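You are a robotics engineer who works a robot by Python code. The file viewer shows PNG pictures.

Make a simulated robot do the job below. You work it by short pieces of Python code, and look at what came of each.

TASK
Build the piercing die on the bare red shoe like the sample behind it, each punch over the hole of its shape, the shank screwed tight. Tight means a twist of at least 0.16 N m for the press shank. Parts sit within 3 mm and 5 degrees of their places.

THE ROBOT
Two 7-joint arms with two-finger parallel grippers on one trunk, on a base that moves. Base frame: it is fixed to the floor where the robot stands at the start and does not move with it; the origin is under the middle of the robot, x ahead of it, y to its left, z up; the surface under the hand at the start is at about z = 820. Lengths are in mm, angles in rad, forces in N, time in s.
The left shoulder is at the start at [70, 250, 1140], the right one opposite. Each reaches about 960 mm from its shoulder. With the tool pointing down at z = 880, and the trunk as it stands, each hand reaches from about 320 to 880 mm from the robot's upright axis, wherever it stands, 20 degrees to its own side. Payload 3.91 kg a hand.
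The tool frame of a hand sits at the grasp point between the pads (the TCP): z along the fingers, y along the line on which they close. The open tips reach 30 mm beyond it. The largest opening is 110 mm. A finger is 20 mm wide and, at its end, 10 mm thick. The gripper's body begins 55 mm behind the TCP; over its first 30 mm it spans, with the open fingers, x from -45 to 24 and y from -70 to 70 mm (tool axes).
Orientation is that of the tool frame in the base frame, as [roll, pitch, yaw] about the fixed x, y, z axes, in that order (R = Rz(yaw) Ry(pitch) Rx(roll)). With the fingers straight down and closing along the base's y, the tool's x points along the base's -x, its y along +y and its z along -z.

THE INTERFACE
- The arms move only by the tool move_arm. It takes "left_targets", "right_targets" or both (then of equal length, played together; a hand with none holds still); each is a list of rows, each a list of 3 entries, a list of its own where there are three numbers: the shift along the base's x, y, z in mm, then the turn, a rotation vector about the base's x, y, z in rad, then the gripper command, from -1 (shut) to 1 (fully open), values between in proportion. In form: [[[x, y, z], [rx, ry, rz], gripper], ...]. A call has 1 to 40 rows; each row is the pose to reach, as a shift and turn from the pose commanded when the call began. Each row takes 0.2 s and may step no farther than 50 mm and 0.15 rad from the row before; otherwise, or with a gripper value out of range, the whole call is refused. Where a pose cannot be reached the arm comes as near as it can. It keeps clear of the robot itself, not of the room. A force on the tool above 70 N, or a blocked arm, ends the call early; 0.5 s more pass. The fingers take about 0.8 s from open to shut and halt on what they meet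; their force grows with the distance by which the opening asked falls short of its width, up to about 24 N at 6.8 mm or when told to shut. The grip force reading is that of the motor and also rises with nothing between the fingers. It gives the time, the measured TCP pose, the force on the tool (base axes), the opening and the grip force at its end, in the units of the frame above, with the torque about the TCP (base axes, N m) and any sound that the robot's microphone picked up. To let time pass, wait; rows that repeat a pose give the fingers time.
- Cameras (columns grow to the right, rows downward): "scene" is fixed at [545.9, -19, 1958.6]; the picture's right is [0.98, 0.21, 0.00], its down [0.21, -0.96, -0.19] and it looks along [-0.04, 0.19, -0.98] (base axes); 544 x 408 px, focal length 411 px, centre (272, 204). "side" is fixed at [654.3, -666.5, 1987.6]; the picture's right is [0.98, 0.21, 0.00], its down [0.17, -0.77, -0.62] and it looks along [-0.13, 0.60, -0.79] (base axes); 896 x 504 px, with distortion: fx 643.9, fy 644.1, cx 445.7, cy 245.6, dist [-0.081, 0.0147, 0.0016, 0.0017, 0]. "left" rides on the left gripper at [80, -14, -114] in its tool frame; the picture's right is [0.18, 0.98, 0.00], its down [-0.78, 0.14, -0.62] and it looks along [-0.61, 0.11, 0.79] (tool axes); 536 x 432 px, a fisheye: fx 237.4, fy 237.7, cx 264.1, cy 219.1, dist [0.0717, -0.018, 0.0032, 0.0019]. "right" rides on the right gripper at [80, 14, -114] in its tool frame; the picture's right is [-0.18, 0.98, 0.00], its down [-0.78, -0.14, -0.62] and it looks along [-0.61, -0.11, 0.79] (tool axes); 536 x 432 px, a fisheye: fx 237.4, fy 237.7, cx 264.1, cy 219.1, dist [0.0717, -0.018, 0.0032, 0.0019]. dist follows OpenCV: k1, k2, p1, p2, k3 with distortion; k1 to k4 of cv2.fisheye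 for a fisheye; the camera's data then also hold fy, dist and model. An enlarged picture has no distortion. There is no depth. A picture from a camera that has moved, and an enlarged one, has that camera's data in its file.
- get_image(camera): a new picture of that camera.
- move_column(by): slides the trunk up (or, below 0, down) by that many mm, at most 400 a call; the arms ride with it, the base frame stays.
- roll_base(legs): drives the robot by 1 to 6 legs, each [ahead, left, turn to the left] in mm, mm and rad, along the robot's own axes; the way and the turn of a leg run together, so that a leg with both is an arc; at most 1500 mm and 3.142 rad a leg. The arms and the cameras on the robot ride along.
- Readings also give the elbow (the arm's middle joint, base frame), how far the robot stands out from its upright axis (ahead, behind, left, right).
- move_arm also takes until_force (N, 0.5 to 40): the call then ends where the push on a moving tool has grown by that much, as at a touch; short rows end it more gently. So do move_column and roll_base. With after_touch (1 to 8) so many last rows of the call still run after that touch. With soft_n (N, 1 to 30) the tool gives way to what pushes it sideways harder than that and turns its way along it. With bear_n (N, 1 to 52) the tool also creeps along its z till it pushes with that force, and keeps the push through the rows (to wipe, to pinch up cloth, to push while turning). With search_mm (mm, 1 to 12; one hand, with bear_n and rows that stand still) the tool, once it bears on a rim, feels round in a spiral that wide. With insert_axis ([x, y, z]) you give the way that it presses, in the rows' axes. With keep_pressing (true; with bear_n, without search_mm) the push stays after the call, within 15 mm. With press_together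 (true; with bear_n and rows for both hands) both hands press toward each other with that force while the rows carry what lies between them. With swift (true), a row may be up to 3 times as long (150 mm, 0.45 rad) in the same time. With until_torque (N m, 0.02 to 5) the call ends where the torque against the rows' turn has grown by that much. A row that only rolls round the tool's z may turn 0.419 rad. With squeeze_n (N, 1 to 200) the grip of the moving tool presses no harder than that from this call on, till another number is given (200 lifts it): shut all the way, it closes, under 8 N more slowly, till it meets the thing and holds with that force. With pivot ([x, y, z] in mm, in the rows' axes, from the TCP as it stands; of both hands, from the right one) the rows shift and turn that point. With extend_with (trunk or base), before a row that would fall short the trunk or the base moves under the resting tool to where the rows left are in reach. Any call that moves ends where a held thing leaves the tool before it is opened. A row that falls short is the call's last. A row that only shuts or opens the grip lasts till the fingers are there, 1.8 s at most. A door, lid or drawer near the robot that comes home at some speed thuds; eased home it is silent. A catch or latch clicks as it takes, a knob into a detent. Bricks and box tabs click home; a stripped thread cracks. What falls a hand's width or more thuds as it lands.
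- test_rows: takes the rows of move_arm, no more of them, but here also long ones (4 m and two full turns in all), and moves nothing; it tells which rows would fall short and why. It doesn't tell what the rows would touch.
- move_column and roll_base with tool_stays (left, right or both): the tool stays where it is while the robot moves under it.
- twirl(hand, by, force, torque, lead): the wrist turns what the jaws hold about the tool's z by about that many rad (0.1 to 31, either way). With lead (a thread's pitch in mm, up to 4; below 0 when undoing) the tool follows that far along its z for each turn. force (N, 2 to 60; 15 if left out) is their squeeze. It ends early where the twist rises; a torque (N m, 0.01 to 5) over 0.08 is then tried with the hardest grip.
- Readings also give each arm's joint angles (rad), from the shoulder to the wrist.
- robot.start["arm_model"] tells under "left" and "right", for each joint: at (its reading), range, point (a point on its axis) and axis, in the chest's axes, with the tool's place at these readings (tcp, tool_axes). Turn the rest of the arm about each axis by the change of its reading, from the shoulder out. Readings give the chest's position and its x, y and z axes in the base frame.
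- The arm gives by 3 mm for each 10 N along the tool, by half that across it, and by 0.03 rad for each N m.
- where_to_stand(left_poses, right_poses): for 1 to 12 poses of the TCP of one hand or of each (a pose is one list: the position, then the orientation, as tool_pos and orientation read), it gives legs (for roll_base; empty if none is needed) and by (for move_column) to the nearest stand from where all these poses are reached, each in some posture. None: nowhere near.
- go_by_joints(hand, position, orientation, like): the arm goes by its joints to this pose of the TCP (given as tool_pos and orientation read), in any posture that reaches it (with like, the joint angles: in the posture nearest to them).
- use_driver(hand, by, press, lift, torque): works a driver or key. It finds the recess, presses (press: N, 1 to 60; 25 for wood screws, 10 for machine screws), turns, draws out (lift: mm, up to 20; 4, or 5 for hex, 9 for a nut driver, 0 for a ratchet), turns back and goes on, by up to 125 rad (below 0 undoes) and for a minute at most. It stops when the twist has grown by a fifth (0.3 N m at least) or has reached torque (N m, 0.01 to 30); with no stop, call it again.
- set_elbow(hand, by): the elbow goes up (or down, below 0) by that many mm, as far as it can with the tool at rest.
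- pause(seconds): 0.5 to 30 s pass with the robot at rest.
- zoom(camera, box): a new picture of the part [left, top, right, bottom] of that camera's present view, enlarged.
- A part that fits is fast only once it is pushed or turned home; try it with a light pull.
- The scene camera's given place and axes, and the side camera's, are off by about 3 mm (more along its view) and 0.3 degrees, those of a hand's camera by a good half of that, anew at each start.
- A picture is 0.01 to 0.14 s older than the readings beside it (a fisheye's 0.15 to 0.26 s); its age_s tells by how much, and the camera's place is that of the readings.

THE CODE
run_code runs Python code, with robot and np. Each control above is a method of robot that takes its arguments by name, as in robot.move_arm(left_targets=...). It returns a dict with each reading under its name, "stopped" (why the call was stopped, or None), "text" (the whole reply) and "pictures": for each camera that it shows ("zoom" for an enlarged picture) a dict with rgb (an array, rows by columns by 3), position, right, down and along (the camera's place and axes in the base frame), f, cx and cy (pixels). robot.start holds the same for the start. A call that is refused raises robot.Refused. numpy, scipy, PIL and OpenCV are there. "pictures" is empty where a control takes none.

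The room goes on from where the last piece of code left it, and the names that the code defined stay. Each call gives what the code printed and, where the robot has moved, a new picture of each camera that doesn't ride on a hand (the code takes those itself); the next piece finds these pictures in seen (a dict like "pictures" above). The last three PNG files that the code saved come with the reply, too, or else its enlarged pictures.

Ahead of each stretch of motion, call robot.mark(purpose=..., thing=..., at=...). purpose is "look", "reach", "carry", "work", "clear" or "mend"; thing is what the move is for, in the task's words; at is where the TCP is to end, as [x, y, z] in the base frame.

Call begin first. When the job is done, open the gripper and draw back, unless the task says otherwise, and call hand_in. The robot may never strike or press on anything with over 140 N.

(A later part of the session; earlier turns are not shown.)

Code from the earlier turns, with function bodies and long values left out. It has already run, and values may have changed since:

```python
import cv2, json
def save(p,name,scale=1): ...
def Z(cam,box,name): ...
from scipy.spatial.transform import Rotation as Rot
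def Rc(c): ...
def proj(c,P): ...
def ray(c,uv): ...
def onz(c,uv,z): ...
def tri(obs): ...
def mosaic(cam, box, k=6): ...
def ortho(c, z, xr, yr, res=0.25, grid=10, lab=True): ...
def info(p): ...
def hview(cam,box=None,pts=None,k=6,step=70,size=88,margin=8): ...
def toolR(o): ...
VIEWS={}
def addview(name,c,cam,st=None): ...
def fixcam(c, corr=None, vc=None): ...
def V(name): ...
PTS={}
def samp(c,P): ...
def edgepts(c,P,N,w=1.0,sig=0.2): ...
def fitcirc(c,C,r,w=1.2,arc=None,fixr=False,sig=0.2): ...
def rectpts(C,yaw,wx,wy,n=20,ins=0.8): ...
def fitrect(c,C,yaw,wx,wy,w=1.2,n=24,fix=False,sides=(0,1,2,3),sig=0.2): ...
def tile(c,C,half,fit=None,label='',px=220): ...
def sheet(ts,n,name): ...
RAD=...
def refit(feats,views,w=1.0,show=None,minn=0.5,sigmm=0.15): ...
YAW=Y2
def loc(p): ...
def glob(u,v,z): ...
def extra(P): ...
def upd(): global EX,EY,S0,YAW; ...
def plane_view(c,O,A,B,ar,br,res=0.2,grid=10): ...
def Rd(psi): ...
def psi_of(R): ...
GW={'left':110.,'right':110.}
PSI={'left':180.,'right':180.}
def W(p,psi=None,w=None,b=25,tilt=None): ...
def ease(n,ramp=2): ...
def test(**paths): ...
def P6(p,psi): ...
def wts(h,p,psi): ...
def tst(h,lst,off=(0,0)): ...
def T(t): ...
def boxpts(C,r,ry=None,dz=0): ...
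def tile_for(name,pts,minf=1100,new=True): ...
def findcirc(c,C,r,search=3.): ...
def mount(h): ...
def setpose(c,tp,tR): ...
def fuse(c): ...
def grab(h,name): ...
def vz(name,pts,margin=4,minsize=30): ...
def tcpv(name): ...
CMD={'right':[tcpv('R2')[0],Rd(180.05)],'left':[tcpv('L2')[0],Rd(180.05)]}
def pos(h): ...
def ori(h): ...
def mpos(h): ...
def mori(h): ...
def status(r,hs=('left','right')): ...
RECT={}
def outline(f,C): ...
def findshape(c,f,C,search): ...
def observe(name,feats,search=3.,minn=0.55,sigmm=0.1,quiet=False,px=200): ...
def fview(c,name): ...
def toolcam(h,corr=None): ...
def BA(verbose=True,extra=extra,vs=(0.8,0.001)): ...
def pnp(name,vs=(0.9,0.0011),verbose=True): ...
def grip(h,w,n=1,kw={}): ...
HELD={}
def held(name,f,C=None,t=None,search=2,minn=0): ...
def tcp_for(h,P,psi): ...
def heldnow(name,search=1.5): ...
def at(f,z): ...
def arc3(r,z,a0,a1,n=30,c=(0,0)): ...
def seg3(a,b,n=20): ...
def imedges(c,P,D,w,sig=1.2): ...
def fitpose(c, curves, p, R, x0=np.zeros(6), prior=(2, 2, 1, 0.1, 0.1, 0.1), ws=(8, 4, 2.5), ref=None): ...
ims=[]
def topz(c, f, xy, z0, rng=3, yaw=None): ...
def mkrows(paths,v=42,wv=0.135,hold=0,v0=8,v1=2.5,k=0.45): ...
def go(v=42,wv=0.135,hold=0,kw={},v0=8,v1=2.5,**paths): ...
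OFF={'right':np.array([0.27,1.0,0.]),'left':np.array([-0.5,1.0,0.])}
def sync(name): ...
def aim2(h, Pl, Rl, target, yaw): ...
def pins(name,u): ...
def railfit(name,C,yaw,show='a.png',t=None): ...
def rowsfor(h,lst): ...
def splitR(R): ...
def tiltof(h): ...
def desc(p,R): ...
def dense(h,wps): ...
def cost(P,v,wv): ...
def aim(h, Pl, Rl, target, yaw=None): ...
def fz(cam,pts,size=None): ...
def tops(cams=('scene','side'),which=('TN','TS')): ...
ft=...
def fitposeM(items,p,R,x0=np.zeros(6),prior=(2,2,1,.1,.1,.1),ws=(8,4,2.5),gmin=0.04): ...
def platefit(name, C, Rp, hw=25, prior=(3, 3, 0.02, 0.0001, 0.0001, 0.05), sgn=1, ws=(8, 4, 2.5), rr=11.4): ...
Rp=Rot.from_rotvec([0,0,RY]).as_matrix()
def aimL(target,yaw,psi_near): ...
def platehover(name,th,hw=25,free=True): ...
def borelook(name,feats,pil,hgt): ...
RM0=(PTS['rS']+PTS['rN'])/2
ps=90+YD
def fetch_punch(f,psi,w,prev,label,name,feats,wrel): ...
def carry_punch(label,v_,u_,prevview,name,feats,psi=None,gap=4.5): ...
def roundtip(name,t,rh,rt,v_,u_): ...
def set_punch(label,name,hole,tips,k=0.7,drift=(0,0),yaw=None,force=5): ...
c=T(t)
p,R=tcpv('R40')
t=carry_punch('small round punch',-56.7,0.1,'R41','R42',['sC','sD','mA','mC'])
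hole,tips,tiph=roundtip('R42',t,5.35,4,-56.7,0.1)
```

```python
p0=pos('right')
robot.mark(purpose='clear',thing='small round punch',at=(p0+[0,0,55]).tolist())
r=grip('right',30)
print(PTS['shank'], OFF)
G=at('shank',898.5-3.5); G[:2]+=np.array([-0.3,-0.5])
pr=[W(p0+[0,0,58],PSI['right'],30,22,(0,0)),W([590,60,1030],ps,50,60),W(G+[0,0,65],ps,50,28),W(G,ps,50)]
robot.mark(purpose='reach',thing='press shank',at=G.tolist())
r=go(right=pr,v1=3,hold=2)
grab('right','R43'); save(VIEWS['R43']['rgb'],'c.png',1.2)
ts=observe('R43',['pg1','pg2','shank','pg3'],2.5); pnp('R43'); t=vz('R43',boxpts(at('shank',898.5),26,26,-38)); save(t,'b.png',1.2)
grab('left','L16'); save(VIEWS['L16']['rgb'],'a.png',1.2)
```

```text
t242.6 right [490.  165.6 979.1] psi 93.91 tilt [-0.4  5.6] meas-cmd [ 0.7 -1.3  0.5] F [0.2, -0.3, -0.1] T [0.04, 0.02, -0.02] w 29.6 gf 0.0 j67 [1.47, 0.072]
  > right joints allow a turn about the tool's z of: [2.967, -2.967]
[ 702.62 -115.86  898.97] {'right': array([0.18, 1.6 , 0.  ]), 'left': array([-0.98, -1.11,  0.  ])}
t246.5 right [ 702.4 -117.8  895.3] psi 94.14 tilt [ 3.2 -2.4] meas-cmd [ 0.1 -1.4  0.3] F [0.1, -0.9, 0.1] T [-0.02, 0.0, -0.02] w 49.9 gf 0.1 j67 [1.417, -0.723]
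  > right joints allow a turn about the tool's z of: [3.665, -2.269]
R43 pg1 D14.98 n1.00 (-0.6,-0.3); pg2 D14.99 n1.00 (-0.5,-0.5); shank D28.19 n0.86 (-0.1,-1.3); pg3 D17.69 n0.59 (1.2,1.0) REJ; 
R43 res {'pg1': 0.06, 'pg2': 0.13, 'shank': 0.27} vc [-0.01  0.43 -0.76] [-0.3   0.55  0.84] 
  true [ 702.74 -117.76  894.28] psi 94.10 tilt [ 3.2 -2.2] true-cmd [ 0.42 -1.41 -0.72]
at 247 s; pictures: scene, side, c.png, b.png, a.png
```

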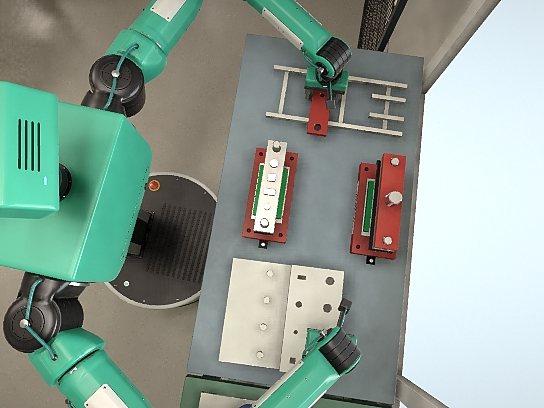

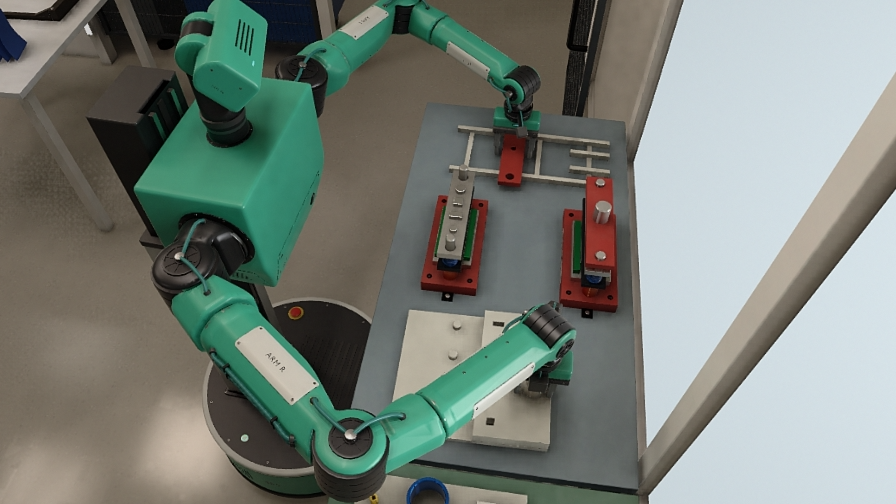

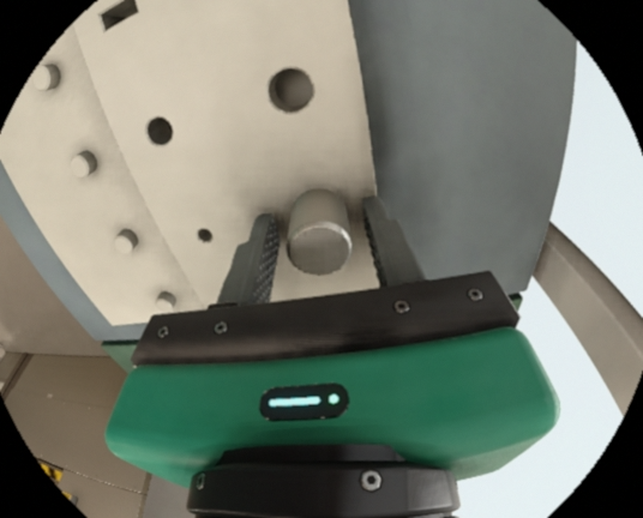

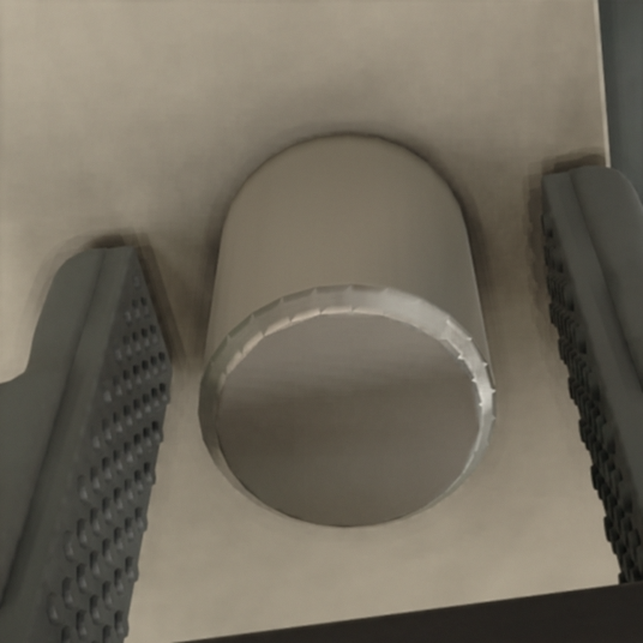

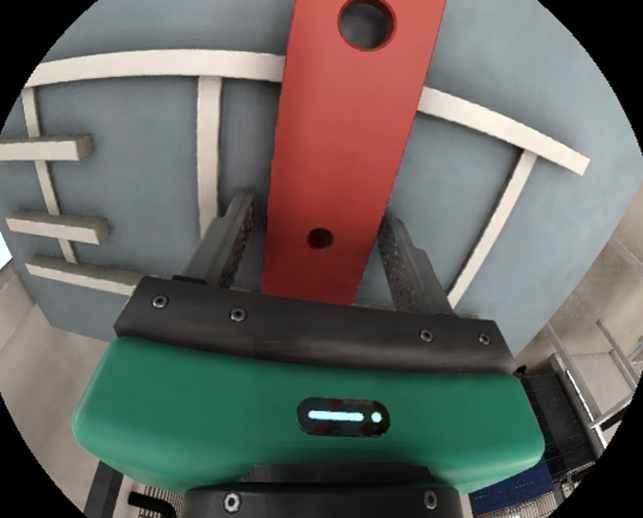

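```python
pts=[glob(u,v,z) for u in(-30,30) for v in(-110,110) for z in(940,980)]
c1=fz('side',pts); c2=fz('scene',pts)
save(np.hstack([c1['rgb'][:,200:700],cv2.resize(c2['rgb'],(672,504))]),'a.png',1.3)
print(list(RAD.keys()),list(RECT.keys()))
c=T(t); p,R=tcpv('R43')
ft=fitcirc(c,at('shank',898.9)+[0,-.3,0],14.2,.8); print('top',ft['C'],ft['r'],ft['n'],'in tool',R.T@(ft['C']-p))
fo=fitcirc(c,at('shank',897)+[0,-.3,0],16,.8,arc=(-20,200)); print('outer',fo['C'],fo['r'],fo['n'],'in tool',R.T@(fo['C']-p))
fb=fitcirc(c,at('shank',860.3)+[0,-.3,0],16,.9,arc=(30,170),fixr=True); print('base',fb['C'],fb['r'],fb['n'],'in tool',R.T@(fb['C']-p))
ims=[tile(c,ft['C'],20,ft,'top',400),tile(c,fo['C'],20,fo,'outer',400),tile(c,fb['C'],20,fb,'base',400)]
sheet(ims,3,'c.png')
print(PTS['rS'],PTS['rM'],RM0,RAD['rS'],RAD['rM'])
ts=observe('L16',['rS','rM'],3); pnp('L16'); platefit('L16',RM0,Rp,hw=28,sgn=-1)
```

```text
Traceback (most recent call last):
  File "code108", line 3, in <module>
    save(np.hstack([c1['rgb'][:,200:700],cv2.resize(c2['rgb'],(672,504))]),'a.png',1.3)
         ~~~~~~~~~^^^^^^^^^^^^^^^^^^^^^^^^^^^^^^^^^^^^^^^^^^^^^^^^^^^^^^^^
ValueError: all the input array dimensions except for the concatenation axis must match exactly, but along dimension 0, the array at index 0 has size 506 and the array at index 1 has size 504
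at 247 s; pictures: 783_zoom.png, 784_zoom.png
```

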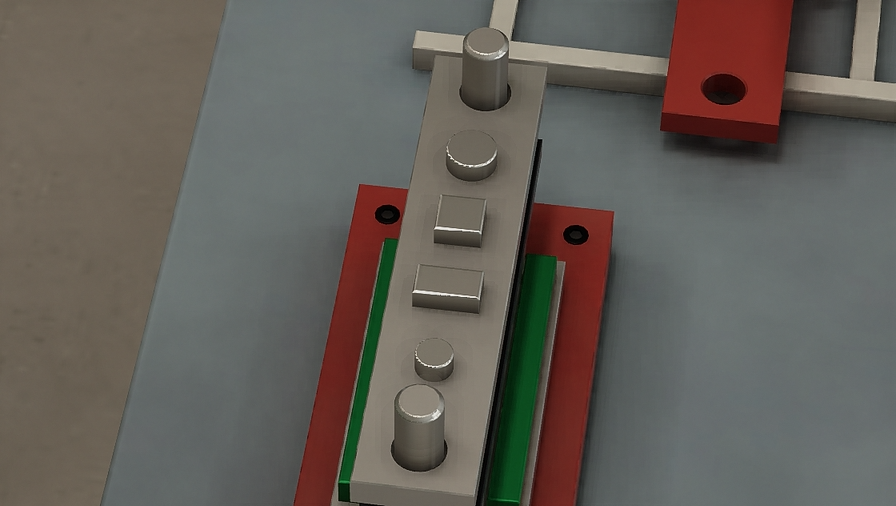

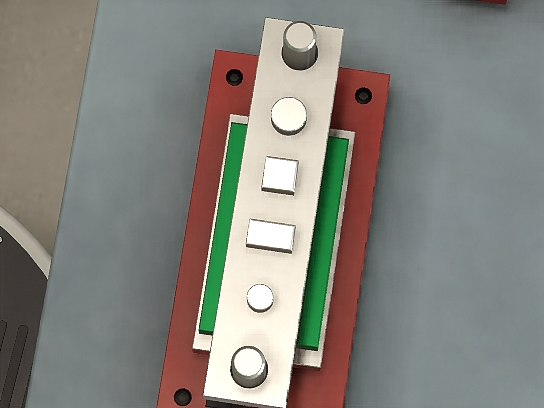

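```python
c=T(t); p,R=tcpv('R43')
ft=fitcirc(c,at('shank',898.9)+[0,-.3,0],14.2,.8); print('top',ft['C'],ft['r'],ft['n'],'in tool',R.T@(ft['C']-p))
fo=fitcirc(c,at('shank',897)+[0,-.3,0],16,.8,arc=(-20,200)); print('outer',fo['C'],fo['r'],fo['n'],'in tool',R.T@(fo['C']-p))
fb=fitcirc(c,at('shank',860.3)+[0,-.3,0],16,.9,arc=(30,170),fixr=True); print('base',fb['C'],fb['r'],fb['n'],'in tool',R.T@(fb['C']-p))
ims=[tile(c,ft['C'],20,ft,'top',400),tile(c,fo['C'],20,fo,'outer',400),tile(c,fb['C'],20,fb,'base',400)]
sheet(ims,3,'c.png')
print(PTS['rS'],PTS['rM'],RM0,RAD['rS'],RAD['rM'])
ts=observe('L16',['rS','rM'],3); sheet(ts,2,'a.png'); pnp('L16'); platefit('L16',RM0,Rp,hw=28,sgn=-1)
```

```text
top [ 702.62 -116.23  898.9 ] 13.991229271276318 0.7888888888888889 in tool [ 1.55  0.   -4.61]
outer [ 702.43 -115.89  897.  ] 15.833599369931607 0.8142857142857143 in tool [ 1.9  -0.16 -2.71]
base [ 702.69 -116.17  860.3 ] 16 0.9142857142857143 in tool [ 1.49 -0.01 33.99]
[574.65 443.12 849.58] [568.94 543.06 848.57] [568.92 543.01 849.6 ] 11.35 6.2
L16 rS D22.65 n1.00 (1.1,0.9); rM D12.44 n0.98 (1.0,0.2); 
L16 res {'rS': 0.11, 'rM': 0.06} vc [-0.95 -0.72  0.76] [-0.08  0.01 -0.3 ] 
  true [569.35 542.47 860.97] psi -87.14 tilt [-4.7 -1.7] true-cmd [ 0.41  0.87 -1.63]
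  pose [ 0.01  0.   -0.  ] mrad [ 0.   -0.    0.44] [-0.01, -0.01, -0.01, -0.0] in 0.99; [0.0, -0.0, -0.26, 0.24] in 1.00; 
plate [568.94 543.02 849.6 ] yaw 3.33 normal [  -0.   -0. 1000.] in tool [-0.62  0.41 11.37] rel yaw 0.46
at 247 s; pictures: c.png, a.png, b.png
```

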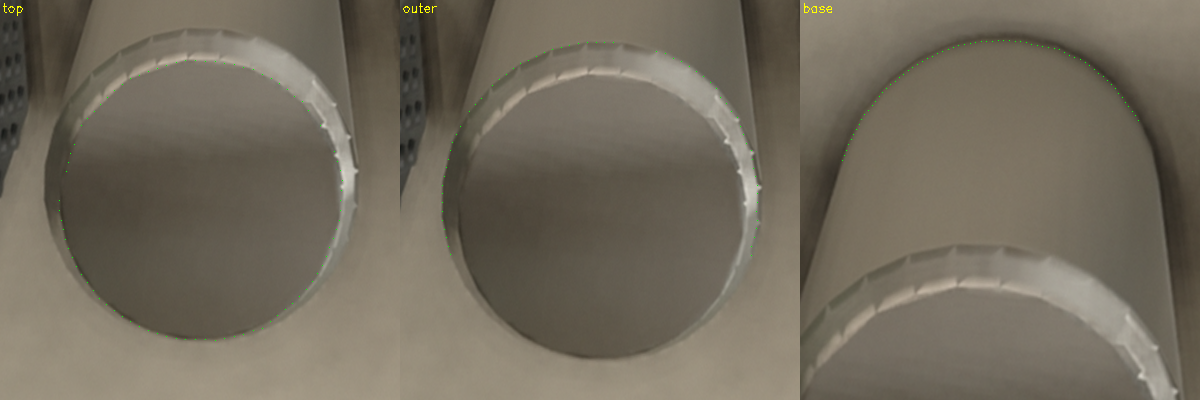

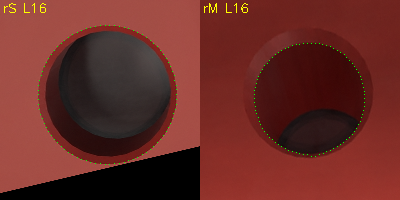

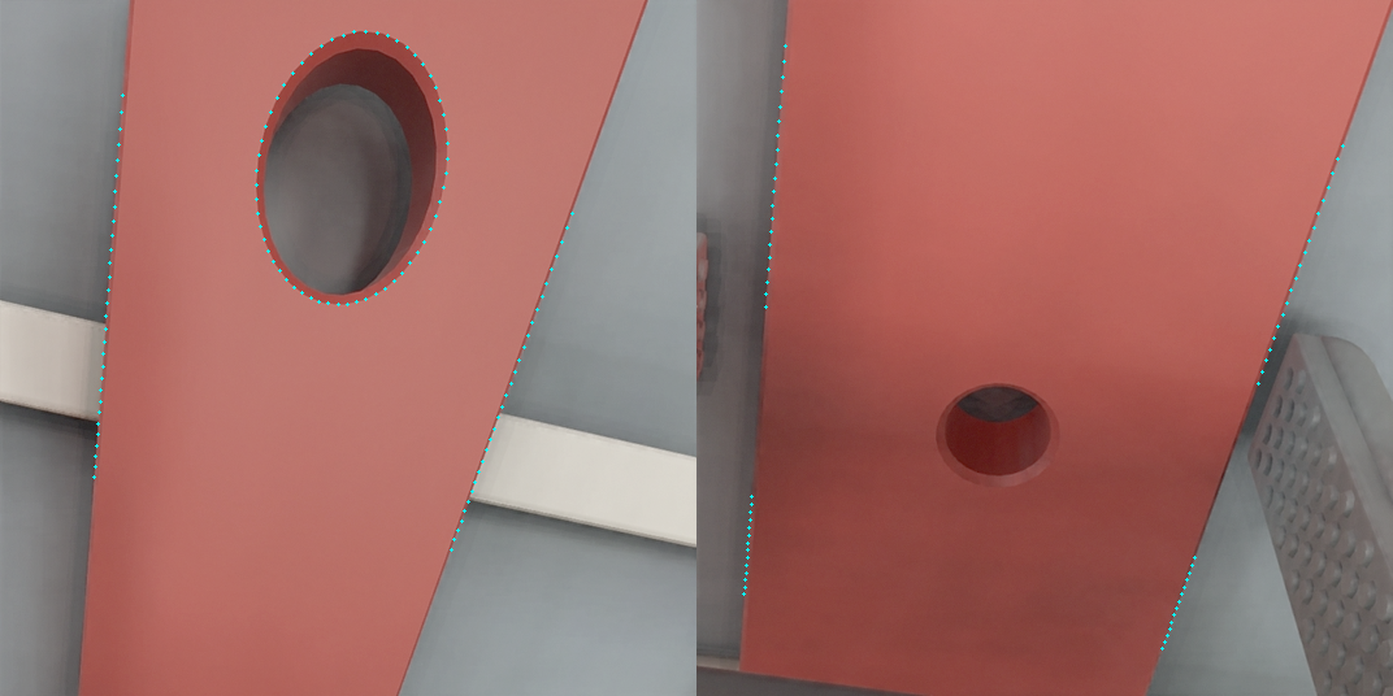

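```python
sync('R43'); p,R=tcpv('R43')
d=(R@np.array([1.55,0,0])); d[2]=0.4; dr=(Rot.from_matrix(Rd(PSI['right'])@R.T)).as_rotvec(); dr[2]=0
robot.mark(purpose='reach',thing='red top plate and press shank',at=(pos('right')+d).tolist())
g50=50/55-1
rows=[[d.tolist(),dr.tolist(),g50],[d.tolist(),dr.tolist(),g50]]+[[d.tolist(),dr.tolist(),-1.]]*3
r=robot.move_arm(right_targets=rows,left_targets=[[[0,0,0],[0,0,0],-1.]]*5)
CMD['right']=[CMD['right'][0]+d,Rot.from_rotvec(dr).as_matrix()@CMD['right'][1]]; GW['right']=0; GW['left']=0
status(r)
grab('right','R44'); ts=observe('R44',['pg1','pg2','pg3'],2.5); pnp('R44'); t=vz('R44',boxpts(at('shank',898.5),26,26,-38)); save(t,'c.png',1.2)
c=T(t); p,R=tcpv('R44')
ft=fitcirc(c,at('shank',898.9)+[0,-.3,0],14.0,.8); print('top',ft['C'],ft['r'],ft['n'],'in tool',R.T@(ft['C']-p))
fb=fitcirc(c,at('shank',860.3)+[0,-.3,0],16,.9,arc=(45,155),fixr=True); print('base',fb['C'],fb['r'],fb['n'],'in tool',R.T@(fb['C']-p))
grab('left','L17'); ts+=observe('L17',['rS','rM'],3); sheet(ts,7,'a.png'); pnp('L17'); platefit('L17',RM0,Rp,hw=28,sgn=-1)
```

```text
OFF right [0.6 0.2]
t248.0 left [570.1 542.5 859.4] psi -87.20 tilt [-8.2  3.2] meas-cmd [ 1.2  0.9 -3.2] F [0.4, -3.4, 0.8] T [0.06, 0.19, 0.04] w 55.8 gf 24.1 j67 [1.417, -1.018]
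t248.0 right [ 702.5 -116.7  894.6] psi 94.02 tilt [-6.3  4.2] meas-cmd [-0.1 -0.5 -0.1] F [-1.1, 0.4, 0.3] T [0.03, 0.0, -0.02] w 31.7 gf 24.1 j67 [1.429, -0.723]
  > left joints allow a turn about the tool's z of: [1.92, -4.014]
  > right joints allow a turn about the tool's z of: [3.665, -2.269]
R44 pg1 D14.85 n1.00 (0.7,-0.1); pg2 D14.86 n0.98 (0.6,0.3); pg3 D15.08 n0.14 (2.6,-1.6) REJ; 
R44 res {'pg1': 0.09, 'pg2': 0.09} vc [0.1  0.13 0.65] [0.05 0.14 0.03] 
  true [ 702.53 -116.55  894.99] psi 94.07 tilt [-6.6  4.9] true-cmd [-0.1  -0.33  0.31]
top [ 702.34 -116.89  898.9 ] 13.981474794054986 0.8111111111111111 in tool [-0.35 -0.24 -3.9 ]
base [ 702.68 -116.02  860.3 ] 16 0.7857142857142857 in tool [ 0.73  0.37 34.69]
L17 rS D22.71 n1.00 (0.7,0.6); rM D12.45 n1.00 (0.8,0.1); 
L17 res {'rS': 0.04, 'rM': 0.04} vc [-0.64 -0.43  0.53] [-0.03  0.01 -0.02] 
  true [569.05 542.24 860.85] psi -87.18 tilt [-7.7  2.8] true-cmd [ 0.1   0.64 -1.75]
  pose [ 0.08 -0.02  0.  ] mrad [-0.    0.   -0.91] [-0.25, 0.24, 0.01, -0.01] in 0.98; [0.01, 0.26, -0.02, 0.24] in 0.99; 
plate [569.   542.99 849.6 ] yaw 3.25 normal [   0.    0. 1000.] in tool [-0.84 -0.03 11.24] rel yaw 0.43
at 248 s; pictures: scene, side, c.png, a.png, b.png
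```

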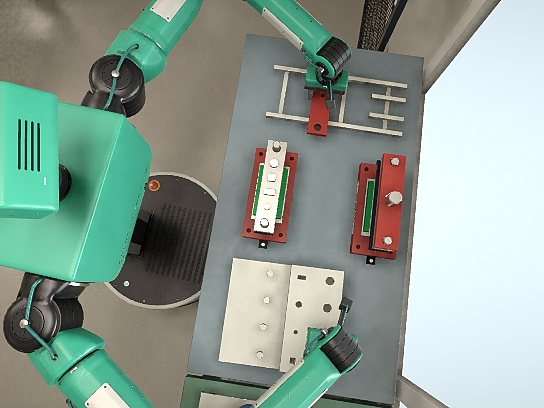

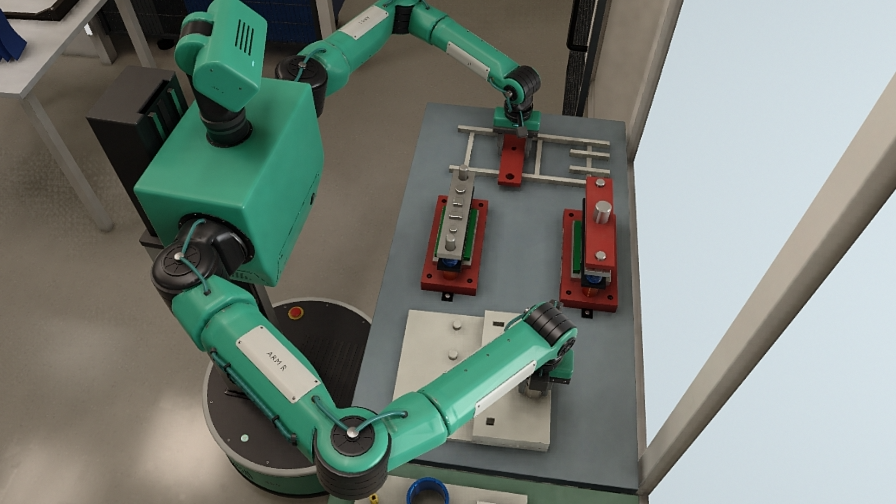

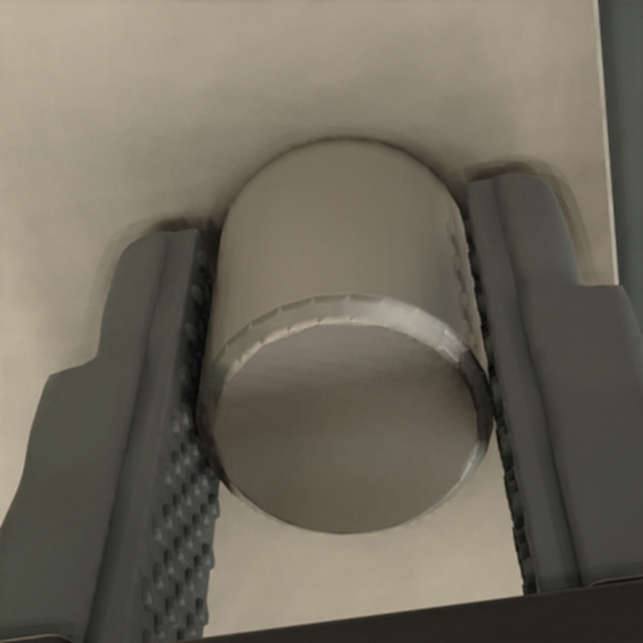

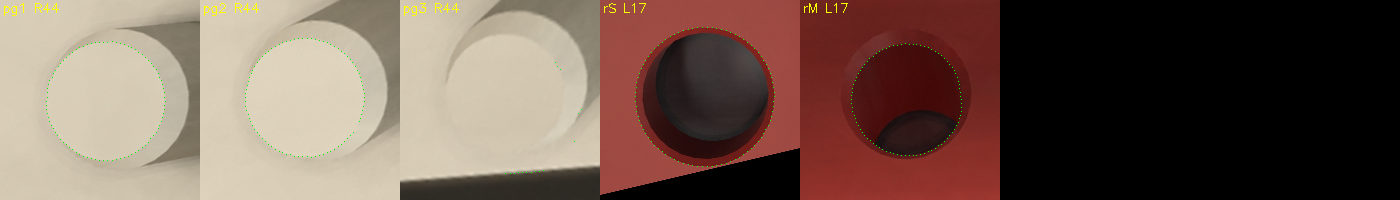

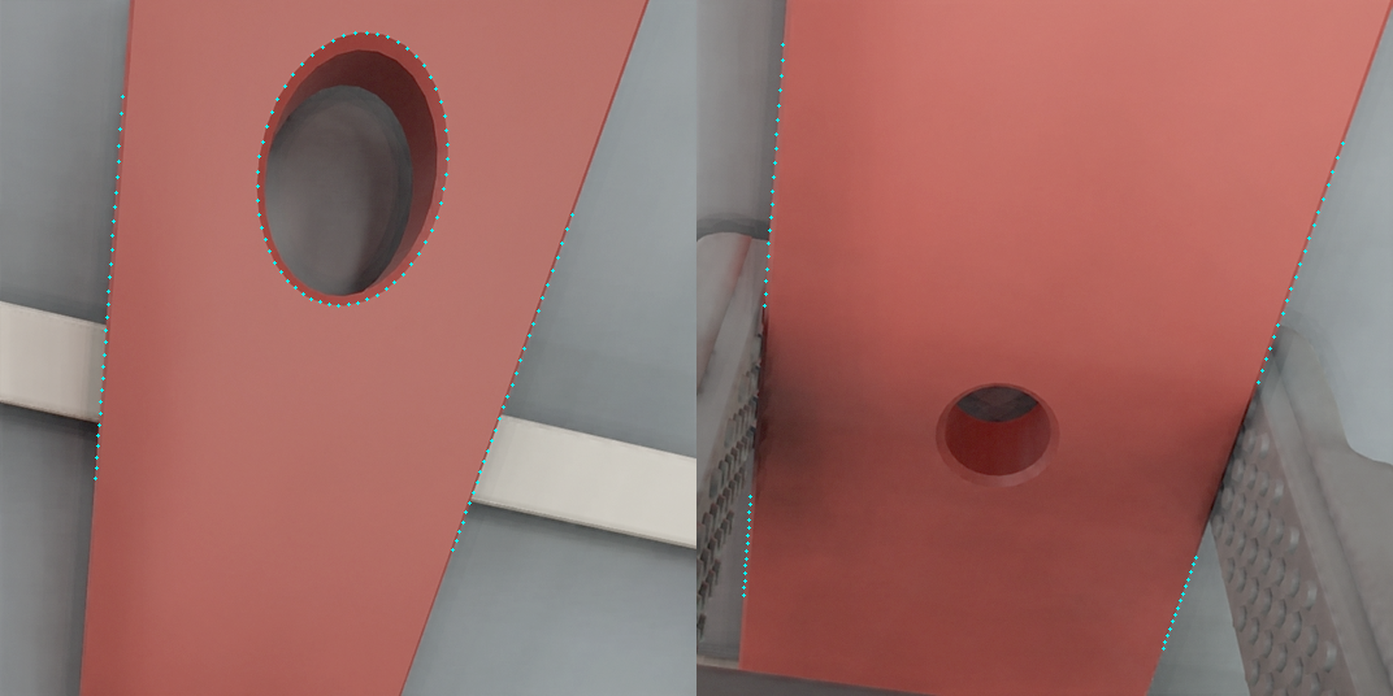

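```python
sync('L17'); PSI['left']=psi_of(ori('left'))%360
p0=pos('left'); a,psl,tl=aimL(glob(0.3,0,979.5+14+4.5),YAW,274); print(a,psl,tl)
pl=[W(p0+[0,0,178],PSI['left'],0,70),W(a+[0,0,32],psl,0,24,tl),W(a,psl,0,tilt=tl)]
robot.mark(purpose='carry',thing='red top plate',at=a.tolist())
r=go(left=pl,v=36,v0=4,v1=2,hold=2)
grab('left','L18'); save(VIEWS['L18']['rgb'],'c.png',1.2)
ts=observe('L18',['sB','mA','mC','mpN'],3); sheet(ts,7,'a.png'); pnp('L18'); platehover('L18',14,hw=28)
```

```text
OFF left [-0.88 -0.47]
[ 485.77  221.77 1009.25] 273.46793286343086 (np.float64(-0.007705141546163868), np.float64(0.002690325819196248))
t252.7 left [ 487.5  221.2 1009. ] psi -86.69 tilt [-2.2  3.5] meas-cmd [ 1.7 -0.6 -0.2] F [0.1, -0.9, -13.6] T [-0.02, -0.04, 0.03] w 55.8 gf 23.8 j67 [1.724, -0.049]
  > left joints allow a turn about the tool's z of: [2.967, -2.967]
L18 sB D11.81 n0.51 (-0.6,1.2) REJ; mA D11.73 n0.98 (-0.7,1.4); mC D12.06 n0.91 (-0.7,1.4); mpN D15.93 n0.78 (-0.9,1.4); 
L18 res {'mA': 0.02, 'mC': 0.06, 'mpN': 0.07} vc [ 0.7  -1.26  0.04] [-0.04  0.03 -0.53] 
  true [ 487.95  221.27 1009.43] psi -86.68 tilt [-2.6  4. ] true-cmd [ 2.18 -0.5   0.18]
  pose [ 0.03  0.06 -0.35] mrad [-3.46  0.01 -5.8 ] [-0.01, 0.02, -0.23, -0.24] in 1.00; [-0.09, 0.01, -0.19, -0.0] in 0.98; 
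plate [487.9  222.15 997.83] yaw 3.42 normal [   1.05   -1.67 1000.  ] in tool [-0.9  -0.06 11.6 ] rel yaw 0.10
TS hole - pillar [ 1.71 -0.4   4.16]
TN hole - pillar [ 3.19 -0.5   4.51]
at 253 s; pictures: scene, side, c.png, a.png, b.png
```

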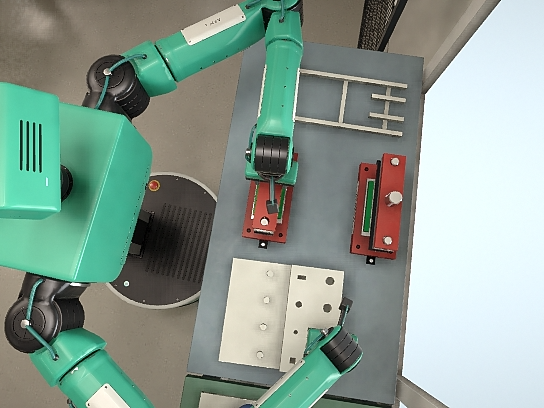

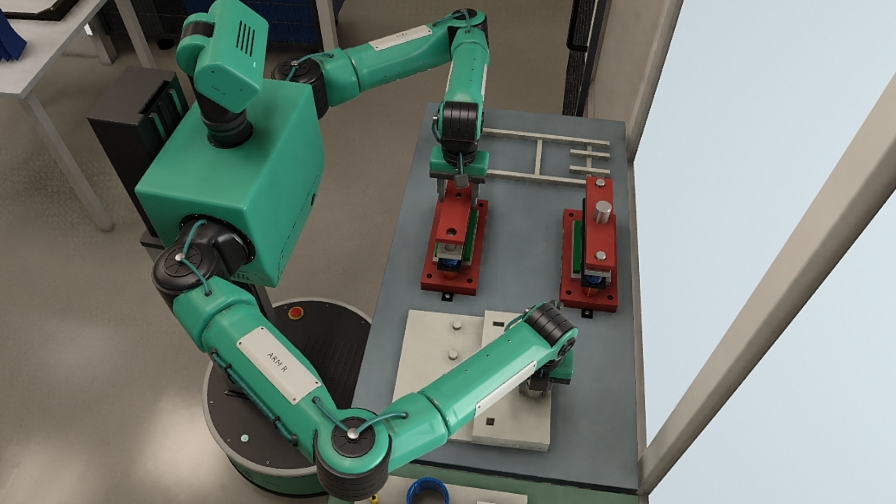

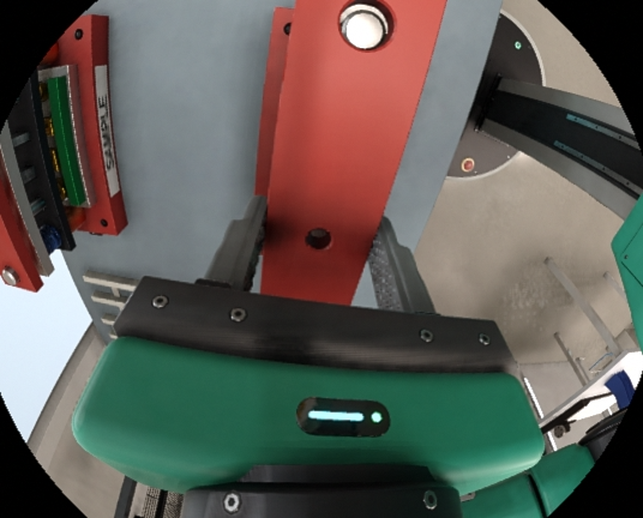

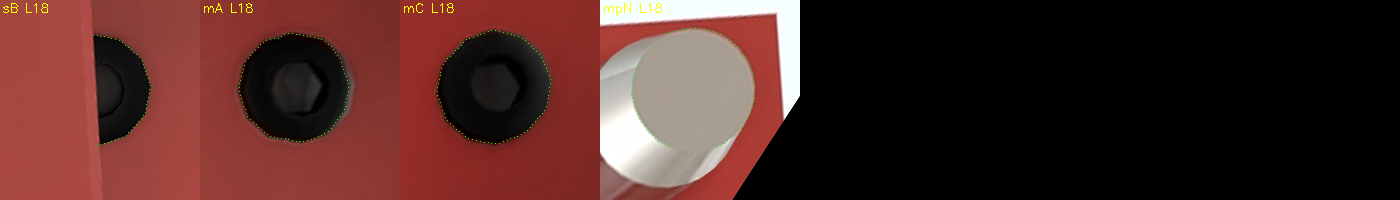

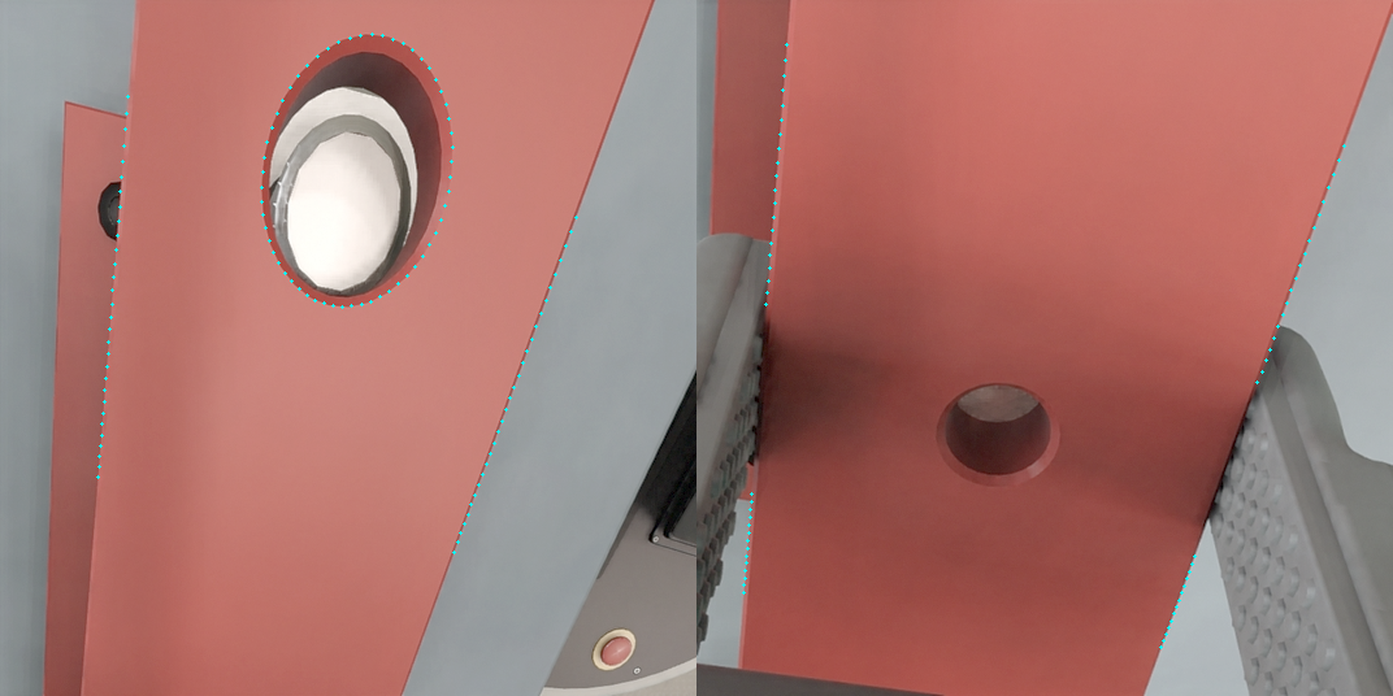

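```python
c=T(HELD['left']['t1']); ft=fitcirc(c,findshape(c,'TS',PTS['TS'],2),8,.6); print(loc(ft['C']),ft['r'],ft['n'],loc(PTS['TS']),loc(PTS['TN']))
out=[tile(c,ft['C'],14,ft,'TS',400)]
# the pillars as the fixed cameras saw them before the plate came
for cc in (c1,c2):
    for f in('TN','TS'):
        f2=fitcirc(cc,findshape(cc,f,PTS[f],3),8,.5); print(cc['cam'],f,loc(f2['C']),round(f2['r'],2),f2['n'])
sheet(out,1,'a.png')
```

```text
[  -0.02 -100.24  979.5 ] 7.920741998530462 1.0 [  -0.1 -100.1  979.5] [  0.1 100.  979.5]
side TN [  0.74 100.8  979.5 ] 7.89 0.7666666666666667
side TS [  -0.08 -100.33  979.5 ] 8.2 0.8222222222222222
scene TN [  0.55 100.39 979.5 ] 8.08 0.8222222222222222
scene TS [ -0.16 -99.89 979.5 ] 8.04 0.9555555555555556
at 253 s; pictures: a.png
```

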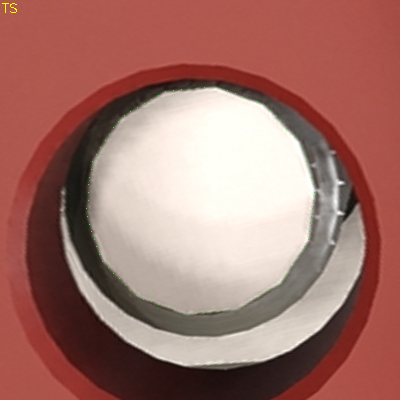

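```python
sync('L18'); PSI['left']=psi_of(ori('left'))%360
a,psl,tl=aimL(glob(0.25,0.1,979.5+14+2.0),YAW-0.003,274); b=a.copy(); b[2]=971.8+11.6-0.6; print(a-pos('left'),psl,tl)
robot.mark(purpose='carry',thing='red top plate',at=b.tolist())
r=go(left=[W(a,psl,0,.5,tl),W(b,psl,0,tilt=tl)],v=3,v0=1.0,v1=1.2,wv=.02,hold=1,kw=dict(until_force=7))
print(loc(pos('left')))
```

```text
OFF left [ 1.31 -0.97]
[-2.26  0.49 -2.33] 273.6286236807306 (np.float64(-0.0042567994525726655), np.float64(0.002897909273296675))
t255.3 left [484.  222.4 983.5] psi -86.29 tilt [-8.7 -4.2] meas-cmd [-1.7  0.6  0.7] F [2.9, 0.1, -9.6] T [-0.12, -0.05, -0.09] w 55.8 gf 24.0 j67 [1.682, -0.037]
  > left joints allow a turn about the tool's z of: [2.967, -2.967]
[  0.23  -0.76 982.8 ]
at 255 s; pictures: scene, side
```

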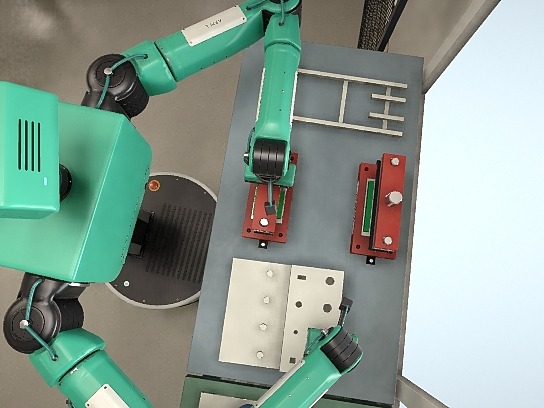

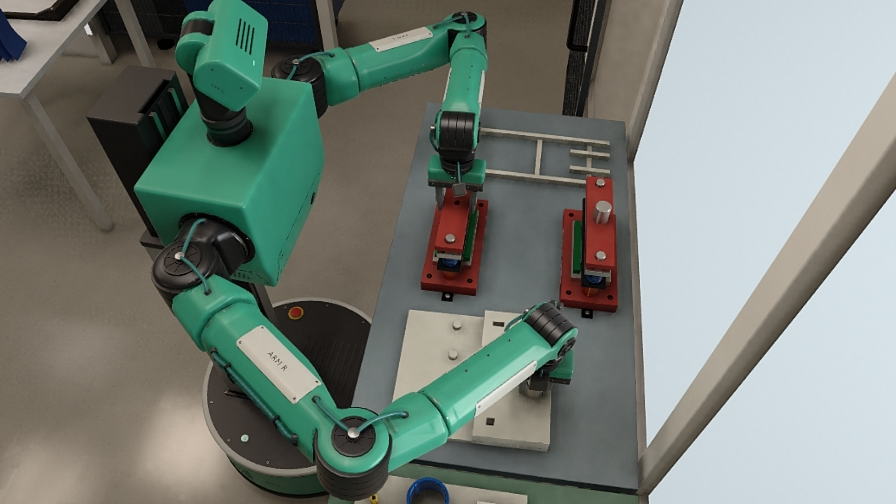

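```python
grab('left','L19'); save(VIEWS['L19']['rgb'],'c.png',1.2)
ts=observe('L19',['mA','mC','mpN','TS'],3); sheet(ts,7,'a.png'); pnp('L19'); platehover('L19',14,hw=28)
```

```text
L19 mA D11.79 n0.96 (-0.2,0.4); mC D12.04 n0.92 (-1.0,-0.3); mpN none; TS D15.86 n1.00 (-0.9,1.1); 
L19 res {'mA': 0.19, 'mC': 0.3, 'TS': 0.25} vc [ 0.62 -0.97  0.26] [2.83 0.79 0.78] 
  true [484.99 221.71 984.38] psi -86.22 tilt [-4.7 -3.7] true-cmd [-0.7  -0.05  1.58]
  pose [ 0.   -0.17  0.16] mrad [17.56 -0.01 -1.53] [-0.04, 0.03, -0.02, 0.03] in 0.96; [-0.19, 0.01, -0.13, 0.03] in 1.00; 
plate [485.04 222.4  972.94] yaw 3.79 normal [ -5.41 -17.11 999.84] in tool [-0.74 -0.06 11.43] rel yaw 0.01
TS hole - pillar [ -0.36   0.27 -22.23]
TN hole - pillar [ -0.21   0.14 -18.89]
at 255 s; pictures: c.png, a.png, b.png
```

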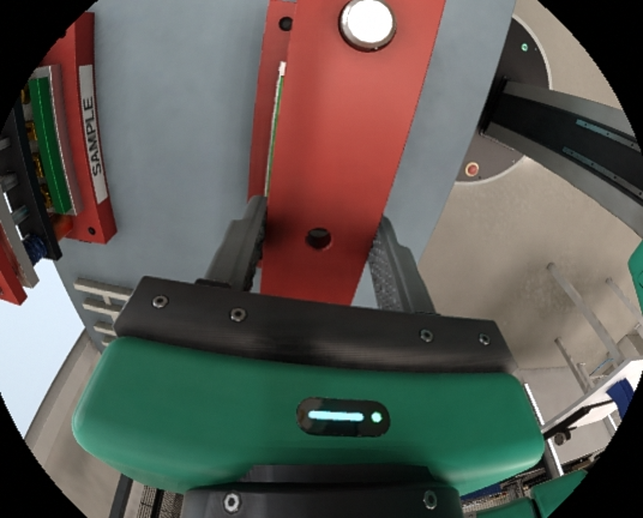

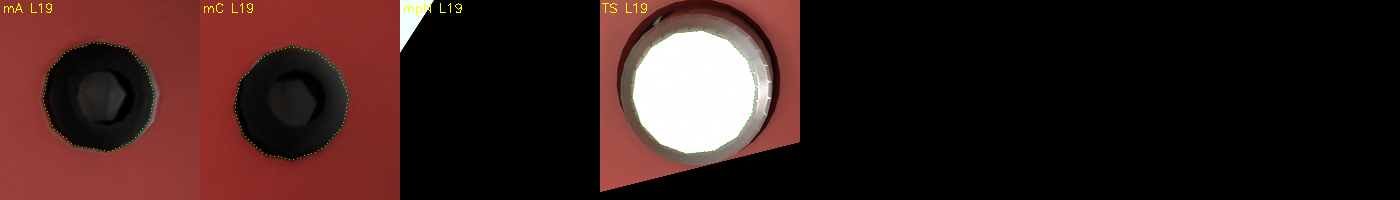

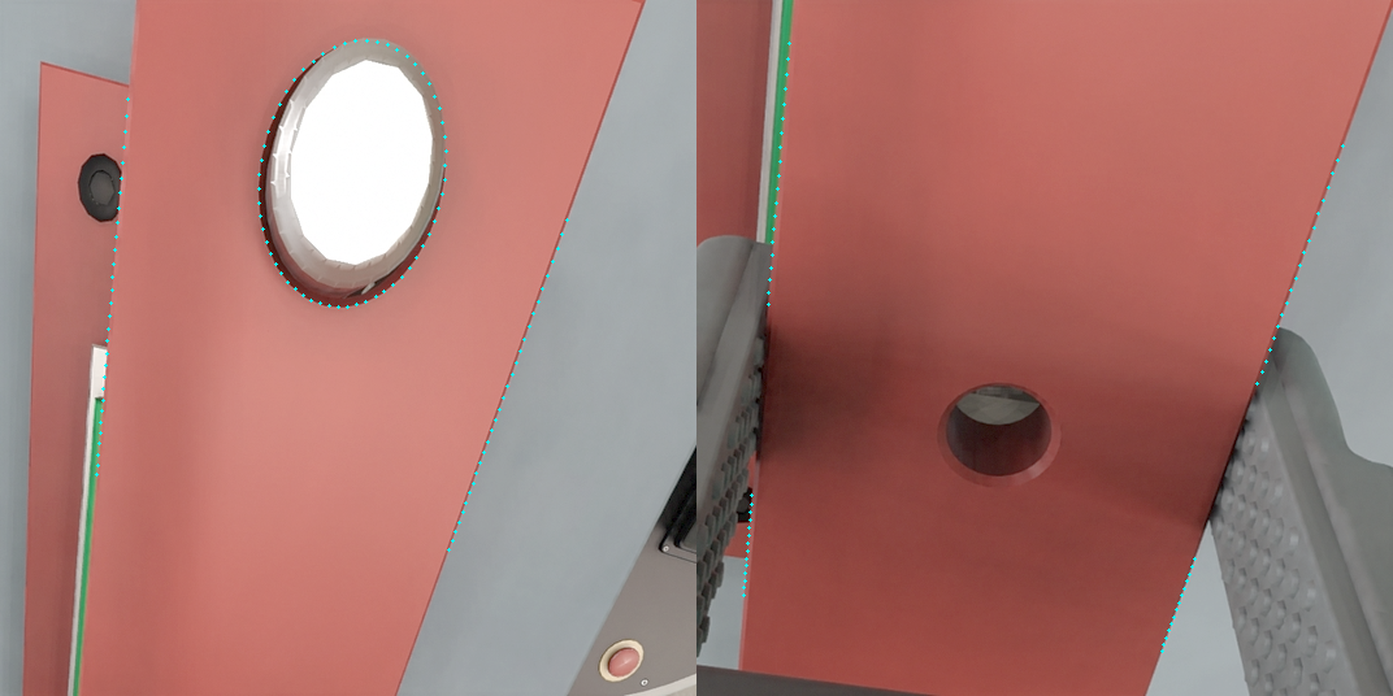

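```python
robot.mark(purpose='clear',thing='red top plate',at=(pos('left')+[0,0,50]).tolist())
r=grip('left',72)
grab('left','L20'); save(VIEWS['L20']['rgb'],'c.png',1.2)
ts=observe('L20',['mA','mC','sB','TS'],3); sheet(ts,7,'a.png'); pnp('L20')
platefit('L20',glob(0.2,0.1,971.8),Rot.from_rotvec([0,0,YAW]).as_matrix(),hw=28,prior=(3,3,2,.03,1e-3,.05),sgn=-1)
```

```text
t257.0 left [483.8 223.4 982.7] psi -86.34 tilt [-9.8 -4.2] meas-cmd [-1.9  1.6 -0.1] F [0.1, 0.1, -0.7] T [0.01, 0.0, -0.04] w 72.1 gf 0.1 j67 [1.681, -0.042]
  > left joints allow a turn about the tool's z of: [2.967, -2.967]
L20 mA D11.81 n0.98 (-0.1,2.0); mC D12.10 n0.93 (-0.1,2.0); sB D11.81 n0.72 (-0.2,2.1); TS D15.80 n1.00 (-1.0,2.4); 
L20 res {'mA': 0.05, 'mC': 0.09, 'sB': 0.17, 'TS': 0.59} vc [ 0.44 -2.24  0.14] [0.73 1.27 0.64] 
  true [483.9  221.93 984.06] psi -86.29 tilt [-8.  -2.4] true-cmd [-1.79  0.17  1.26]
  pose [-0.67  0.15 -0.31] mrad [-1.71 -0.01 -3.6 ] [-0.01, 0.02, -0.02, 0.01] in 0.95; [-0.01, 0.0, 0.01, 0.01] in 1.00; 
plate [484.93 222.72 971.49] yaw 3.69 normal [  -0.12    1.7  1000.  ] in tool [-0.82 -1.06 12.57] rel yaw -0.02
at 257 s; pictures: scene, side, c.png, a.png, b.png
```

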